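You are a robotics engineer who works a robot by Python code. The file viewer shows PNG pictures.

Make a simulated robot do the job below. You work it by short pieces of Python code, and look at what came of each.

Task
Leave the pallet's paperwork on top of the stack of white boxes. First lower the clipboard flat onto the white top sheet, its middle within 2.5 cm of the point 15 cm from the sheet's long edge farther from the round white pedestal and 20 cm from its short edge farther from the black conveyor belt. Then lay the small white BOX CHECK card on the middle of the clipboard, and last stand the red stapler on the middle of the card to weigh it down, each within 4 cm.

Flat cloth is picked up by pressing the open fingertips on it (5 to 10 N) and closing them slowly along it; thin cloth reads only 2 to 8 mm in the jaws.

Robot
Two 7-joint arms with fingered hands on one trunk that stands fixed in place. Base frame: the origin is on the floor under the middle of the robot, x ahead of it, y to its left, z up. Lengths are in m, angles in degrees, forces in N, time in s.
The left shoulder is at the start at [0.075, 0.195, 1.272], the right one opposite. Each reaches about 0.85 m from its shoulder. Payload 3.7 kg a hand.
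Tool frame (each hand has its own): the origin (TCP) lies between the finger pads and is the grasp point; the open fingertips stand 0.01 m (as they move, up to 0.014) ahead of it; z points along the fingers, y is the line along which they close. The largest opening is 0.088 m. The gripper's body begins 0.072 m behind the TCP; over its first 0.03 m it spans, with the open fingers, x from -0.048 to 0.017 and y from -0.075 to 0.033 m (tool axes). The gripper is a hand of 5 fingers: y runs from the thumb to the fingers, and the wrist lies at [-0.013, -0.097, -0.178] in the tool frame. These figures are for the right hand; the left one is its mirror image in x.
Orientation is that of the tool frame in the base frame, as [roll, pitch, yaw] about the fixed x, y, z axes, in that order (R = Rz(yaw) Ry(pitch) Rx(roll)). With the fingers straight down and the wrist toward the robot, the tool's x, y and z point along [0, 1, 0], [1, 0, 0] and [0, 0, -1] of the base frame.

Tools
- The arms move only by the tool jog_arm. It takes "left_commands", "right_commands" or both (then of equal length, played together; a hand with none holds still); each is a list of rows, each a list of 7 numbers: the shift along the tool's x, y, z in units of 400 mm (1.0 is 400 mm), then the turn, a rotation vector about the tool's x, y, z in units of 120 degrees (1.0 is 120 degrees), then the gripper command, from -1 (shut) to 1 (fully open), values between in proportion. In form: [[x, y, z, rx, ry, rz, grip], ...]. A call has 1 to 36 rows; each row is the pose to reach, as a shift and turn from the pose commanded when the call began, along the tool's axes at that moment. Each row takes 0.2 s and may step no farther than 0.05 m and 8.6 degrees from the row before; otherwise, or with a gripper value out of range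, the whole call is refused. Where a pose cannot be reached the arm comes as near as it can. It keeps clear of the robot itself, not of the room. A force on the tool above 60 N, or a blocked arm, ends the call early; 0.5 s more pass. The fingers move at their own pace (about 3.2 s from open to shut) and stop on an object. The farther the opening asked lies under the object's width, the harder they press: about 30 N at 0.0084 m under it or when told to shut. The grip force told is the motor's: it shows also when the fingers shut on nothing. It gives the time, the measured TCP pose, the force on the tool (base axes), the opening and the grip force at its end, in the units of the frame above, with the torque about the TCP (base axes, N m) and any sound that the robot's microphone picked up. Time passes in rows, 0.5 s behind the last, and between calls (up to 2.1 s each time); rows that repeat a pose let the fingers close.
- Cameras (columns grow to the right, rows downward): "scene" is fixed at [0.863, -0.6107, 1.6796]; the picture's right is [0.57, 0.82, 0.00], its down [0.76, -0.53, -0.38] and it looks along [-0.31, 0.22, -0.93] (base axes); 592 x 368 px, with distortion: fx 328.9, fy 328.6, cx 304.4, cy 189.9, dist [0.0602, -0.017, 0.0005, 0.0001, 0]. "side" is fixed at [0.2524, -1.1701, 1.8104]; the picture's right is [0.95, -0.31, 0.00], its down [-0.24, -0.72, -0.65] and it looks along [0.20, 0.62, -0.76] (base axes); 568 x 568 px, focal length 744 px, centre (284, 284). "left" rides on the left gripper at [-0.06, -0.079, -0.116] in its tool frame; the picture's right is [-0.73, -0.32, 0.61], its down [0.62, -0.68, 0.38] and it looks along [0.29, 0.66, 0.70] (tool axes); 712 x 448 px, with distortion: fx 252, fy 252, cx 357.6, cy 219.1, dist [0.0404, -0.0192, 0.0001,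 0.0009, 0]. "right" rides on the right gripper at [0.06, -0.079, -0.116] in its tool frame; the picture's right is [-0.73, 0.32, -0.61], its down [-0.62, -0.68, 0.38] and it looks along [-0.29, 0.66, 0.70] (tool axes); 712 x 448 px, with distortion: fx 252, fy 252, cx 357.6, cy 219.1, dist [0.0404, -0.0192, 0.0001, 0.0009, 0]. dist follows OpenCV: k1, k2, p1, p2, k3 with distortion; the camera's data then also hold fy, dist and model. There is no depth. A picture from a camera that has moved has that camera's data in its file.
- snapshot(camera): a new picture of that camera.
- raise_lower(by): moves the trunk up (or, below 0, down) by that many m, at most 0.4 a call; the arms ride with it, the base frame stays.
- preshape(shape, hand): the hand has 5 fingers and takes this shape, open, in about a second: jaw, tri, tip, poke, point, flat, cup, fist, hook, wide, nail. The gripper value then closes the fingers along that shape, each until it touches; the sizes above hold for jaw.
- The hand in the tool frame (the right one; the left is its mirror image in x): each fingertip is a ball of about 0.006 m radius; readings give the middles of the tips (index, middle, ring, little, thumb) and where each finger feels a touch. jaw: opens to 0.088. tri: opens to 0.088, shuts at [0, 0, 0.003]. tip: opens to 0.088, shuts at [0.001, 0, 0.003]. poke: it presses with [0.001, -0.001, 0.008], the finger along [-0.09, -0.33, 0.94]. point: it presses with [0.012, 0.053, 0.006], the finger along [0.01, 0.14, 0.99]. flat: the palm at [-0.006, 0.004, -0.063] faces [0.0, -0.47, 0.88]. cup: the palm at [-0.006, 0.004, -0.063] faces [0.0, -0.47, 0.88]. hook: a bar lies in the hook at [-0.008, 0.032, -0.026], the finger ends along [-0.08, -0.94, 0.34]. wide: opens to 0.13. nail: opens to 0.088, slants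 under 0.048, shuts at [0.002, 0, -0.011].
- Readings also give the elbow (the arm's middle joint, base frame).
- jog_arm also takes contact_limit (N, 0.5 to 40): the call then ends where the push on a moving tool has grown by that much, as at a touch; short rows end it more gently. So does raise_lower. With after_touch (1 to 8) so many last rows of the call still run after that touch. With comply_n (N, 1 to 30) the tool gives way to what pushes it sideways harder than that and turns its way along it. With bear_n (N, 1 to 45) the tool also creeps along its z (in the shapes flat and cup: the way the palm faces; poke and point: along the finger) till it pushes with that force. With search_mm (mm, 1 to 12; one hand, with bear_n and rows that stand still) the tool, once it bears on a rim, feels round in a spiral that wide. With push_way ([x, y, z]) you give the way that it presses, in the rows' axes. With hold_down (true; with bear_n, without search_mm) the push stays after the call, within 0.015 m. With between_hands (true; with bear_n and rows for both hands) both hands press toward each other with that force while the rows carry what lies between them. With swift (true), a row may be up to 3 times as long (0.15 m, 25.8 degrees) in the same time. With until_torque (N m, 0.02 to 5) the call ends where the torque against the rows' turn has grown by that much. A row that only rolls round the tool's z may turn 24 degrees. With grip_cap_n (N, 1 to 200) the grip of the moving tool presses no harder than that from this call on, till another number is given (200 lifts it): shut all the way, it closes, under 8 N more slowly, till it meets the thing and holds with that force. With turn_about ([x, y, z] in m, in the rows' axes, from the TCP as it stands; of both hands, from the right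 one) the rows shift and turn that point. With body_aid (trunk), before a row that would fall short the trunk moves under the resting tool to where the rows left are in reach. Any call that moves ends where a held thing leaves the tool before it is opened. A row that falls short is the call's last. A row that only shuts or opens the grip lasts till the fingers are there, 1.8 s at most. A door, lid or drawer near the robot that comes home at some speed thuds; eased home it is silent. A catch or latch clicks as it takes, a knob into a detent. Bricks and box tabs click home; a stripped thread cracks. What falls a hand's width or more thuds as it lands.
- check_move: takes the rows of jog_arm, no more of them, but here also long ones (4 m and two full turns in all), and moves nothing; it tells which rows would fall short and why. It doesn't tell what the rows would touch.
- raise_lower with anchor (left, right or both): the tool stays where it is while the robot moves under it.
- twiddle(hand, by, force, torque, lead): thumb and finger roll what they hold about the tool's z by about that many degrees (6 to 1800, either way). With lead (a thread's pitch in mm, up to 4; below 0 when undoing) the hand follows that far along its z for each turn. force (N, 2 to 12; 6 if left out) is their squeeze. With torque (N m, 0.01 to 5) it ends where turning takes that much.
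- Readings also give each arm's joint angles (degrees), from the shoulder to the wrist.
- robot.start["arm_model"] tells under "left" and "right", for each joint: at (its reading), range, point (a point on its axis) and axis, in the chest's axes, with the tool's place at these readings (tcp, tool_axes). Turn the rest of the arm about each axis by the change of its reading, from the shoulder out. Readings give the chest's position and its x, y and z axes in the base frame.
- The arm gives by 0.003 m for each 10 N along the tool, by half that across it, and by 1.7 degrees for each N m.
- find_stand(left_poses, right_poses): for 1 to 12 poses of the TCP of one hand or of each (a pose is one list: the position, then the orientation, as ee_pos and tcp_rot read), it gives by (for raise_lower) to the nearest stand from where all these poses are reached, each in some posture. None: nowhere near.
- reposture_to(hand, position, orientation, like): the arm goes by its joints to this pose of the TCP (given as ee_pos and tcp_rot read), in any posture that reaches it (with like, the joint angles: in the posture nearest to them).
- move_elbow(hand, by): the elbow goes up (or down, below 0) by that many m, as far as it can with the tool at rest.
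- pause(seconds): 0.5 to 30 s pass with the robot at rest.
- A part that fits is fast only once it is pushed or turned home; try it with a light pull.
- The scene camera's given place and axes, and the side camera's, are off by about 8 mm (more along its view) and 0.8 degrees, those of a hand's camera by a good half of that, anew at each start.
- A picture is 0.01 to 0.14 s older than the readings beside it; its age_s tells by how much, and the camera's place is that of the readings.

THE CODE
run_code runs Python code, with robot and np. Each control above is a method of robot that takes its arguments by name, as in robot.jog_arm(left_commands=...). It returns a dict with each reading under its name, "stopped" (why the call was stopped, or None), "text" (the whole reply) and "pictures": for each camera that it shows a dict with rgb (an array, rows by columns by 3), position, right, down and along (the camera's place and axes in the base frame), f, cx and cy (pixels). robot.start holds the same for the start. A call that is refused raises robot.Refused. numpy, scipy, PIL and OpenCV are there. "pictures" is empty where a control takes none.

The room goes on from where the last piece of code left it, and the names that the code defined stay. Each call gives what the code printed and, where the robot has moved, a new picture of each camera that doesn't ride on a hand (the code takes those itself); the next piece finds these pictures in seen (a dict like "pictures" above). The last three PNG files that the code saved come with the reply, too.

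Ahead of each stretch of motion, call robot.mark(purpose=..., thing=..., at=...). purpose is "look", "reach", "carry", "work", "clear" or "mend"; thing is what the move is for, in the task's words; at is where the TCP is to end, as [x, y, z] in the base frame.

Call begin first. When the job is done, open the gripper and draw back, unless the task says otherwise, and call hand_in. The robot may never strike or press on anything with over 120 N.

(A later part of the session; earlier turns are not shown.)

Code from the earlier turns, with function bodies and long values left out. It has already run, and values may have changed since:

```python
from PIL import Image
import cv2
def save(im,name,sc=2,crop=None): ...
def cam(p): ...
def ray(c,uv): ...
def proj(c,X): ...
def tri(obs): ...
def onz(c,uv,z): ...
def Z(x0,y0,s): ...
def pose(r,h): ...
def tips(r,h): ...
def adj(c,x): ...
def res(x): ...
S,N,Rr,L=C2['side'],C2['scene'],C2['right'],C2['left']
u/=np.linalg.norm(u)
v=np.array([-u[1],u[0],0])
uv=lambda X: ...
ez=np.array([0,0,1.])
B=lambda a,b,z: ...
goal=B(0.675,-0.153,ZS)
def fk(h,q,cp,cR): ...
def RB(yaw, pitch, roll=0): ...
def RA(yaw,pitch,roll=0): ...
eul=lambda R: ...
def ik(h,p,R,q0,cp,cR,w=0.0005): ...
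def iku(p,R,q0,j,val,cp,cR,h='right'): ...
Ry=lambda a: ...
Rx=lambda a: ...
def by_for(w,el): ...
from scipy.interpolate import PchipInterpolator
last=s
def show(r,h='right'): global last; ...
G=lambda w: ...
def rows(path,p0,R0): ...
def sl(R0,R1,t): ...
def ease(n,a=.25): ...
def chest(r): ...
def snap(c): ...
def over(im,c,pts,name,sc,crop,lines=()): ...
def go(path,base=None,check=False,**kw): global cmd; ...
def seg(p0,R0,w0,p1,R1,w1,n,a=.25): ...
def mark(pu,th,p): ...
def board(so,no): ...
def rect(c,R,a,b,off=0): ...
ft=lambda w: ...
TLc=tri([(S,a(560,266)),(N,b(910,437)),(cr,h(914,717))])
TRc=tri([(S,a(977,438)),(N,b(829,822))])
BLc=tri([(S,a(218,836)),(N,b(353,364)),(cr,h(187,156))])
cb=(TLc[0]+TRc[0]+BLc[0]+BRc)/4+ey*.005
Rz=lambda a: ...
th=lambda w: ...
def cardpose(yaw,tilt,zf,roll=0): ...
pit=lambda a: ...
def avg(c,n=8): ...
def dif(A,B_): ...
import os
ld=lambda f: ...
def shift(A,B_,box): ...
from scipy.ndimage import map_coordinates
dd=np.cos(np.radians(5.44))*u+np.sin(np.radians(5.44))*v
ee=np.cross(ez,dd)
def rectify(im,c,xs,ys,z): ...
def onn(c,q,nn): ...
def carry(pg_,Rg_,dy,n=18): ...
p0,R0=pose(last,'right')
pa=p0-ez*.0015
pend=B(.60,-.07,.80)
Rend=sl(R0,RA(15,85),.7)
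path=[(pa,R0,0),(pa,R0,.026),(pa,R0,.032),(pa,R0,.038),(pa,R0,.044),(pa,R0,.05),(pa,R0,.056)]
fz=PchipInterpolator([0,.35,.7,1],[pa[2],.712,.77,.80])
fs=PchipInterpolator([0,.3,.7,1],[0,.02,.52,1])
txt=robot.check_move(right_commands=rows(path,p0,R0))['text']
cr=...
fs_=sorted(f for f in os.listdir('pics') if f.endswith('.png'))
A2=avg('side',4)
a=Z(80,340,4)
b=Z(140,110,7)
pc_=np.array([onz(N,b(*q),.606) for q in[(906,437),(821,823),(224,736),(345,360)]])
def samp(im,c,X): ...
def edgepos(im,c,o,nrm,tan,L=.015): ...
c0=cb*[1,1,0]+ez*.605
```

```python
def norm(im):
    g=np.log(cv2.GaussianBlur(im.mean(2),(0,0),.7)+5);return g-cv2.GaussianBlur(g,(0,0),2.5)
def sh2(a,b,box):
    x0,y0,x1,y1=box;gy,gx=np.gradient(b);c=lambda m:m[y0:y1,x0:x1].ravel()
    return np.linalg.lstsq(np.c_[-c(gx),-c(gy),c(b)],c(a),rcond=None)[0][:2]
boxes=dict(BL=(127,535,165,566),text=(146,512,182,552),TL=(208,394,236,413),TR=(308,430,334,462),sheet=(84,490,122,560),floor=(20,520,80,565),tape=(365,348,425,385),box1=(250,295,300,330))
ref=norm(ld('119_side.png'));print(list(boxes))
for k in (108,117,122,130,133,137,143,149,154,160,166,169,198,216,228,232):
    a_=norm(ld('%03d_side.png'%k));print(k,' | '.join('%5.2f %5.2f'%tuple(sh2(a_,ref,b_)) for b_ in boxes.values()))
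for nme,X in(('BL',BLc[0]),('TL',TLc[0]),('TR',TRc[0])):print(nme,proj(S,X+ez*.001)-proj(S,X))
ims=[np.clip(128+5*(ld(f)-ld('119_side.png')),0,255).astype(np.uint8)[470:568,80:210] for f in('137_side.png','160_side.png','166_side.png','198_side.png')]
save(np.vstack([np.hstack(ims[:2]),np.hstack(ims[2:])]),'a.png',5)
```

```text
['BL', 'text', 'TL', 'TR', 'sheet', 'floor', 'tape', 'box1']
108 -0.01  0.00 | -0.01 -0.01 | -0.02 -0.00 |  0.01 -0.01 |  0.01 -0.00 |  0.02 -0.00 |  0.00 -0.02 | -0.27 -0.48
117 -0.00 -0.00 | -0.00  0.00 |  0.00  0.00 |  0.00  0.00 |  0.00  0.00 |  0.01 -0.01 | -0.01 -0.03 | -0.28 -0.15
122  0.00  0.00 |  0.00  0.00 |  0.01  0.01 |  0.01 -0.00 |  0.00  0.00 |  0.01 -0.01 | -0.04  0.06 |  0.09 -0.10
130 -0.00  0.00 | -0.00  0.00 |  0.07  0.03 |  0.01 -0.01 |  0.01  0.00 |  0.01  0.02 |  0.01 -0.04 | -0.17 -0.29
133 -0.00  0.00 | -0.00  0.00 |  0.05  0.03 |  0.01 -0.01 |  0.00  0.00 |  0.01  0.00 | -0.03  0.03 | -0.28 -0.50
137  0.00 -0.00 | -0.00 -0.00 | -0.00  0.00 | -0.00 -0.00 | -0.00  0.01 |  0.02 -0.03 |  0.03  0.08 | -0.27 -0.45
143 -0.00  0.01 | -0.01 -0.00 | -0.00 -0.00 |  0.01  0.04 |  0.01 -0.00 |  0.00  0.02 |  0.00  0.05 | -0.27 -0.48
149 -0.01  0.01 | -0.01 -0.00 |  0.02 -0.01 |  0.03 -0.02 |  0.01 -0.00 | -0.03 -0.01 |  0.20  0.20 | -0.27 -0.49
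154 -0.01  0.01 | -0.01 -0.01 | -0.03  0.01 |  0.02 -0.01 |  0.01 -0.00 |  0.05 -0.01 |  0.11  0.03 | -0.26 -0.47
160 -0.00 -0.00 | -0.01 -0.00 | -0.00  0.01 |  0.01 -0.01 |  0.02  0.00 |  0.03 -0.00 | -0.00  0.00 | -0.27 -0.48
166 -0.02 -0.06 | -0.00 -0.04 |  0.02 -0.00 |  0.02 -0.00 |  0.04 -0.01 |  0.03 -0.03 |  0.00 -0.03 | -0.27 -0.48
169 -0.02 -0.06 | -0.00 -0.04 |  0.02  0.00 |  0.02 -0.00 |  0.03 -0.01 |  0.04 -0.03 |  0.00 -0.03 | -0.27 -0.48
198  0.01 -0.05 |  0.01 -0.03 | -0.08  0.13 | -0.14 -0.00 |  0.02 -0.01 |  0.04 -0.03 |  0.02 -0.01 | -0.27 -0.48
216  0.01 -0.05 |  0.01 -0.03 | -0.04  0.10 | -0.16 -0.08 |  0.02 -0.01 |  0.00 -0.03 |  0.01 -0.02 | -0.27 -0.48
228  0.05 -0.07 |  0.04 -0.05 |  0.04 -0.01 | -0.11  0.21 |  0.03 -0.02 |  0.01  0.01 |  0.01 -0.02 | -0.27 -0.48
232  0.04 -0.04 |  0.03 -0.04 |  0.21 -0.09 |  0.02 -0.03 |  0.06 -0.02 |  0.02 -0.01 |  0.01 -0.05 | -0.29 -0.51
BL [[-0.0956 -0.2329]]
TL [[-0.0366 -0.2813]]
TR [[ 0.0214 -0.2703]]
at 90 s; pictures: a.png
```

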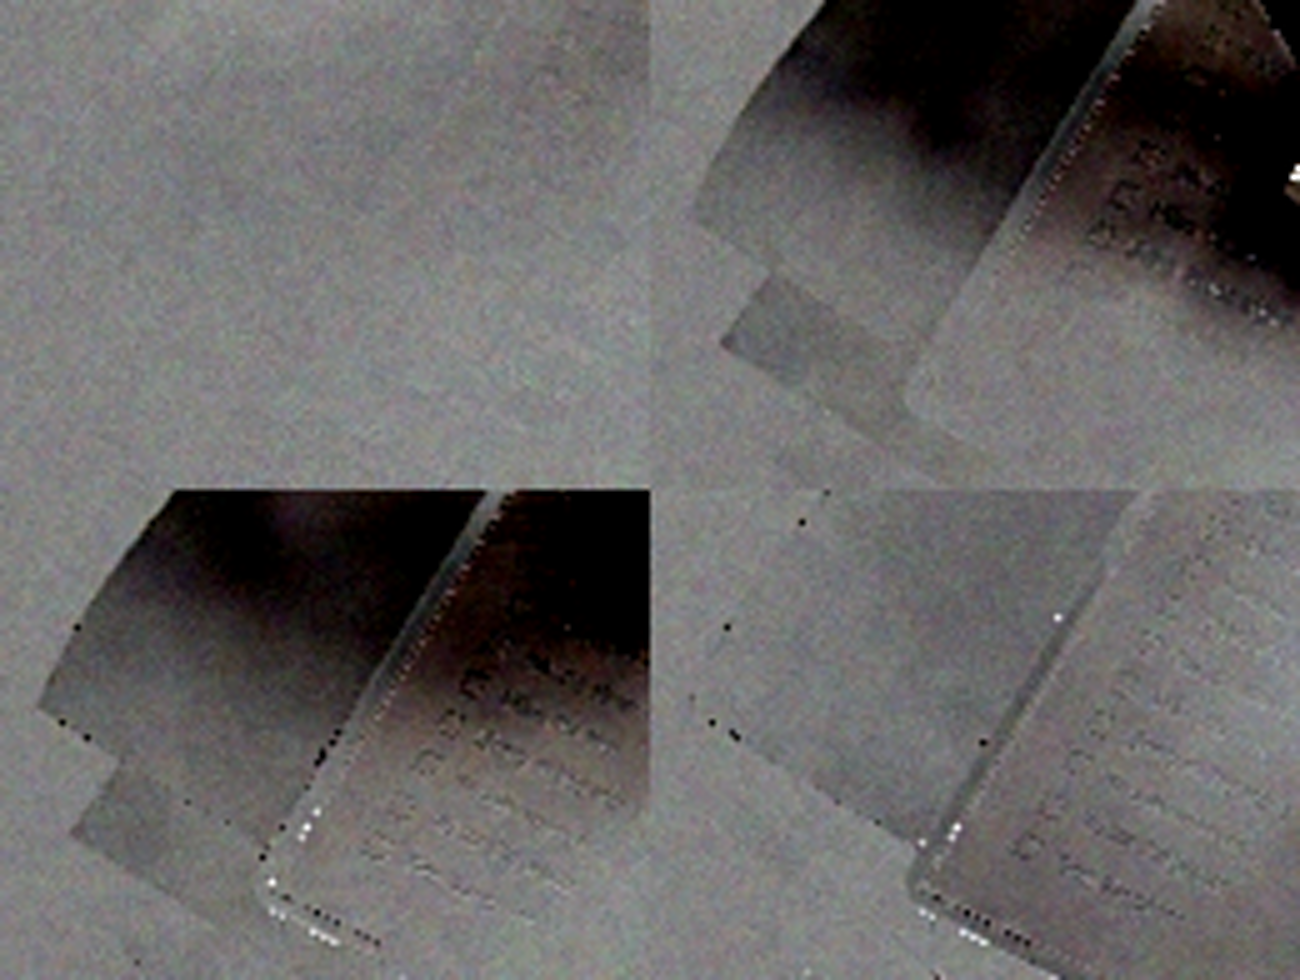

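```python
def nl(im):
    g=cv2.GaussianBlur(im.mean(2),(0,0),.8);return g,cv2.GaussianBlur(g,(0,0),3)
def system(fa,fb,c):
    A,B_=ld(fa),ld(fb);(a,la),(b,lb)=nl(A),nl(B_);H,Wd=a.shape
    bad=cv2.dilate((np.abs(a/la-b/lb)>.22).astype(np.uint8)|(np.abs(la/lb-1)>.13).astype(np.uint8),np.ones((13,13),np.uint8))>0
    a=(a/la-1)*lb;b=b-lb;gy,gx=np.gradient(b);yy,xx=np.mgrid[:H,:Wd]
    n_=cv2.undistortPoints(np.c_[xx.ravel()+.5,yy.ravel()+.5][:,None].astype(float),c['K'],c['d'])[:,0];D=np.c_[n_,np.ones(len(n_))]@c['R'].T
    X=c['t']+D*((.605-c['t'][2])/D[:,2])[:,None];x=(X-c0)@dd;y=(X-c0)@ee
    J=[(proj(c,X+e*.001)-proj(c,X)) for e in(dd,ee,ez)];g=-np.c_[gx.ravel(),gy.ravel()];j=[(g*k).sum(1) for k in J]
    inb=(abs(x)<.122)&(abs(y)<.17);clip=(abs(x)<.065)&(y>.105)
    U_=X@u;V_=X@v;stat=~inb&(U_>.44)&(V_>-.40)&(V_<.62)&~((abs(U_-.87)<.13)&(abs(V_)<.08))&~((U_>.62)&(U_<.95)&(V_>.1)&(V_<.32))
    M=np.c_[g,j[0],j[1],(-y*j[0]+x*j[1])/.16,j[2],j[2]*y/.16,j[2]*x/.11];M[~inb,2:]=0
    m=(((inb&~clip)|stat)&~bad.ravel());return M[m],(a-b).ravel()[m]
for sa_,sb_,na,nb in((166,160,167,161),(166,154,167,155),(198,154,199,155),(198,143,199,144),(216,117,216,117),(232,160,233,161),(154,117,155,117),(160,143,161,144),(232,166,233,167)):
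    M1,r1=system('%03d_side.png'%sa_,'%03d_side.png'%sb_,S);M2,r2=system('%03d_scene.png'%na,'%03d_scene.png'%nb,N)
    M=np.r_[np.c_[M1[:,:2],0*M1[:,:2],M1[:,2:]],np.c_[0*M2[:,:2],M2]];rr=np.r_[r1,r2]
    x_=np.linalg.lstsq(M,rr,rcond=None)[0];print(sa_,sb_,'drift',x_[:4].round(3),'dx dy rot',x_[4:7].round(2),'dz, dz(top end), dz(right)',x_[7:].round(2))
```

```text
166 160 drift [ 0.006 -0.006  0.009  0.004] dx dy rot [ 0.03 -0.01 -0.05] dz, dz(top end), dz(right) [ 0.07 -0.03  0.  ]
166 154 drift [ 0.009 -0.004  0.007  0.004] dx dy rot [ 0.   -0.   -0.02] dz, dz(top end), dz(right) [ 0.08 -0.1   0.  ]
198 154 drift [ 0.007 -0.012  0.013  0.006] dx dy rot [-0.    0.04 -0.06] dz, dz(top end), dz(right) [-0.07  0.04  0.01]
198 143 drift [ 0.009 -0.011  0.012  0.007] dx dy rot [ 0.01  0.03 -0.07] dz, dz(top end), dz(right) [-0.01  0.07  0.01]
216 117 drift [ 0.007 -0.015  0.015  0.002] dx dy rot [ 0.04 -0.01 -0.03] dz, dz(top end), dz(right) [ 0.08 -0.08  0.03]
232 160 drift [ 0.025 -0.027  0.026  0.014] dx dy rot [ 0.04  0.   -0.05] dz, dz(top end), dz(right) [0.04 0.08 0.03]
154 117 drift [ 0.004 -0.     0.    -0.001] dx dy rot [-0.02  0.01  0.  ] dz, dz(top end), dz(right) [-0.04  0.02 -0.04]
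160 143 drift [ 0.004  0.001 -0.002  0.001] dx dy rot [ 0.01 -0.02  0.02] dz, dz(top end), dz(right) [0.14 0.02 0.03]
232 166 drift [ 0.018 -0.021  0.019  0.009] dx dy rot [0.02 0.01 0.01] dz, dz(top end), dz(right) [-0.04  0.07  0.07]
at 90 s; pictures: none, as the robot has not moved
```

```python
def pnp(pts3,pts2):
    ok,rv,tv=cv2.solvePnP(np.array(pts3,float),np.array(pts2,float),cr['K'],cr['d'],flags=cv2.SOLVEPNP_IPPE)
    rv,tv=cv2.solvePnPRefineLM(np.array(pts3,float),np.array(pts2,float),cr['K'],cr['d'],rv,tv)
    R=cv2.Rodrigues(rv)[0];c=dict(cr);c['R']=R.T;c['t']=-R.T@tv[:,0];print(c['t'],(proj(c,np.array(pts3,float))-pts2).round(1).ravel());return c
A4=[(0,0,0),(.21,0,0),(.21,.297,0),(0,.297,0)]
cams={'104':pnp(A4,np.array([(60+127/8,140/8),(86,235),(332,392.7),(330+1250/7,230+1093/7)])),'098':pnp(A4,np.array([(50+137/6,113/6),(50+637/6,1137/6),(353,338),(505.5,398)]))}
strips=[]
for k,c in cams.items():
    im=ld(k+'_right.png').mean(2)
    for xs,ys in((np.arange(-.022,.004,.0005),np.arange(.02,.06,.001)),(np.arange(.19,.24,.002),np.arange(.05,.2,.002))):
        X=np.array([[x,y,0] for y in ys for x in xs]);q=proj(c,X)-.5;g=map_coordinates(im,[q[:,1],q[:,0]],order=3).reshape(len(ys),-1)
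        print(k,[(round(x*1000,1),int(t)) for x,t in zip(xs.tolist(),g.mean(0))])
```

```text
[-0.0962  0.1031  0.0884] [ 0.1 -0.7  0.5  1.4 -0.1 -0.5 -0.6  0.4]
[-0.1204  0.103   0.047 ] [-0.1  0.3 -0.1 -0.9  0.1  0.7  0.1 -0.3]
104 [(-22.0, 133), (-21.5, 133), (-21.0, 133), (-20.5, 134), (-20.0, 134), (-19.5, 133), (-19.0, 133), (-18.5, 131), (-18.0, 130), (-17.5, 128), (-17.0, 127), (-16.5, 127), (-16.0, 126), (-15.5, 125), (-15.0, 124), (-14.5, 123), (-14.0, 122), (-13.5, 123), (-13.0, 119), (-12.5, 94), (-12.0, 56), (-11.5, 37), (-11.0, 38), (-10.5, 49), (-10.0, 67), (-9.5, 73), (-9.0, 66), (-8.5, 61), (-8.0, 60), (-7.5, 60), (-7.0, 61), (-6.5, 61), (-6.0, 60), (-5.5, 60), (-5.0, 59), (-4.5, 59), (-4.0, 58), (-3.5, 58), (-3.0, 57), (-2.5, 57), (-2.0, 56), (-1.5, 58), (-1.0, 69), (-0.5, 96), (0.0, 145), (0.5, 198), (1.0, 226), (1.5, 231), (2.0, 230), (2.5, 229), (3.0, 229), (3.5, 230)]
104 [(190.0, 241), (192.0, 241), (194.0, 241), (196.0, 241), (198.0, 241), (200.0, 241), (202.0, 241), (204.0, 242), (206.0, 244), (208.0, 242), (210.0, 225), (212.0, 185), (214.0, 150), (216.0, 159), (218.0, 194), (220.0, 216), (222.0, 220), (224.0, 219), (226.0, 218), (228.0, 218), (230.0, 218), (232.0, 218), (234.0, 218), (236.0, 219), (238.0, 219)]
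098 [(-22.0, 120), (-21.5, 121), (-21.0, 122), (-20.5, 123), (-20.0, 124), (-19.5, 126), (-19.0, 126), (-18.5, 118), (-18.0, 98), (-17.5, 70), (-17.0, 49), (-16.5, 40), (-16.0, 39), (-15.5, 40), (-15.0, 41), (-14.5, 42), (-14.0, 45), (-13.5, 53), (-13.0, 66), (-12.5, 79), (-12.0, 87), (-11.5, 88), (-11.0, 85), (-10.5, 82), (-10.0, 80), (-9.5, 79), (-9.0, 79), (-8.5, 79), (-8.0, 80), (-7.5, 80), (-7.0, 80), (-6.5, 80), (-6.0, 80), (-5.5, 81), (-5.0, 80), (-4.5, 80), (-4.0, 80), (-3.5, 81), (-3.0, 83), (-2.5, 88), (-2.0, 98), (-1.5, 115), (-1.0, 142), (-0.5, 176), (0.0, 208), (0.5, 232), (1.0, 247), (1.5, 252), (2.0, 253), (2.5, 253), (3.0, 252), (3.5, 252)]
098 [(190.0, 254), (192.0, 254), (194.0, 254), (196.0, 254), (198.0, 254), (200.0, 254), (202.0, 254), (204.0, 254), (206.0, 254), (208.0, 254), (210.0, 253), (212.0, 253), (214.0, 252), (216.0, 251), (218.0, 250), (220.0, 250), (222.0, 249), (224.0, 249), (226.0, 249), (228.0, 249), (230.0, 250), (232.0, 251), (234.0, 251), (236.0, 252), (238.0, 252)]
at 90 s; pictures: none, as the robot has not moved
```

Request:
hand_in()

```text
Handed in.
```

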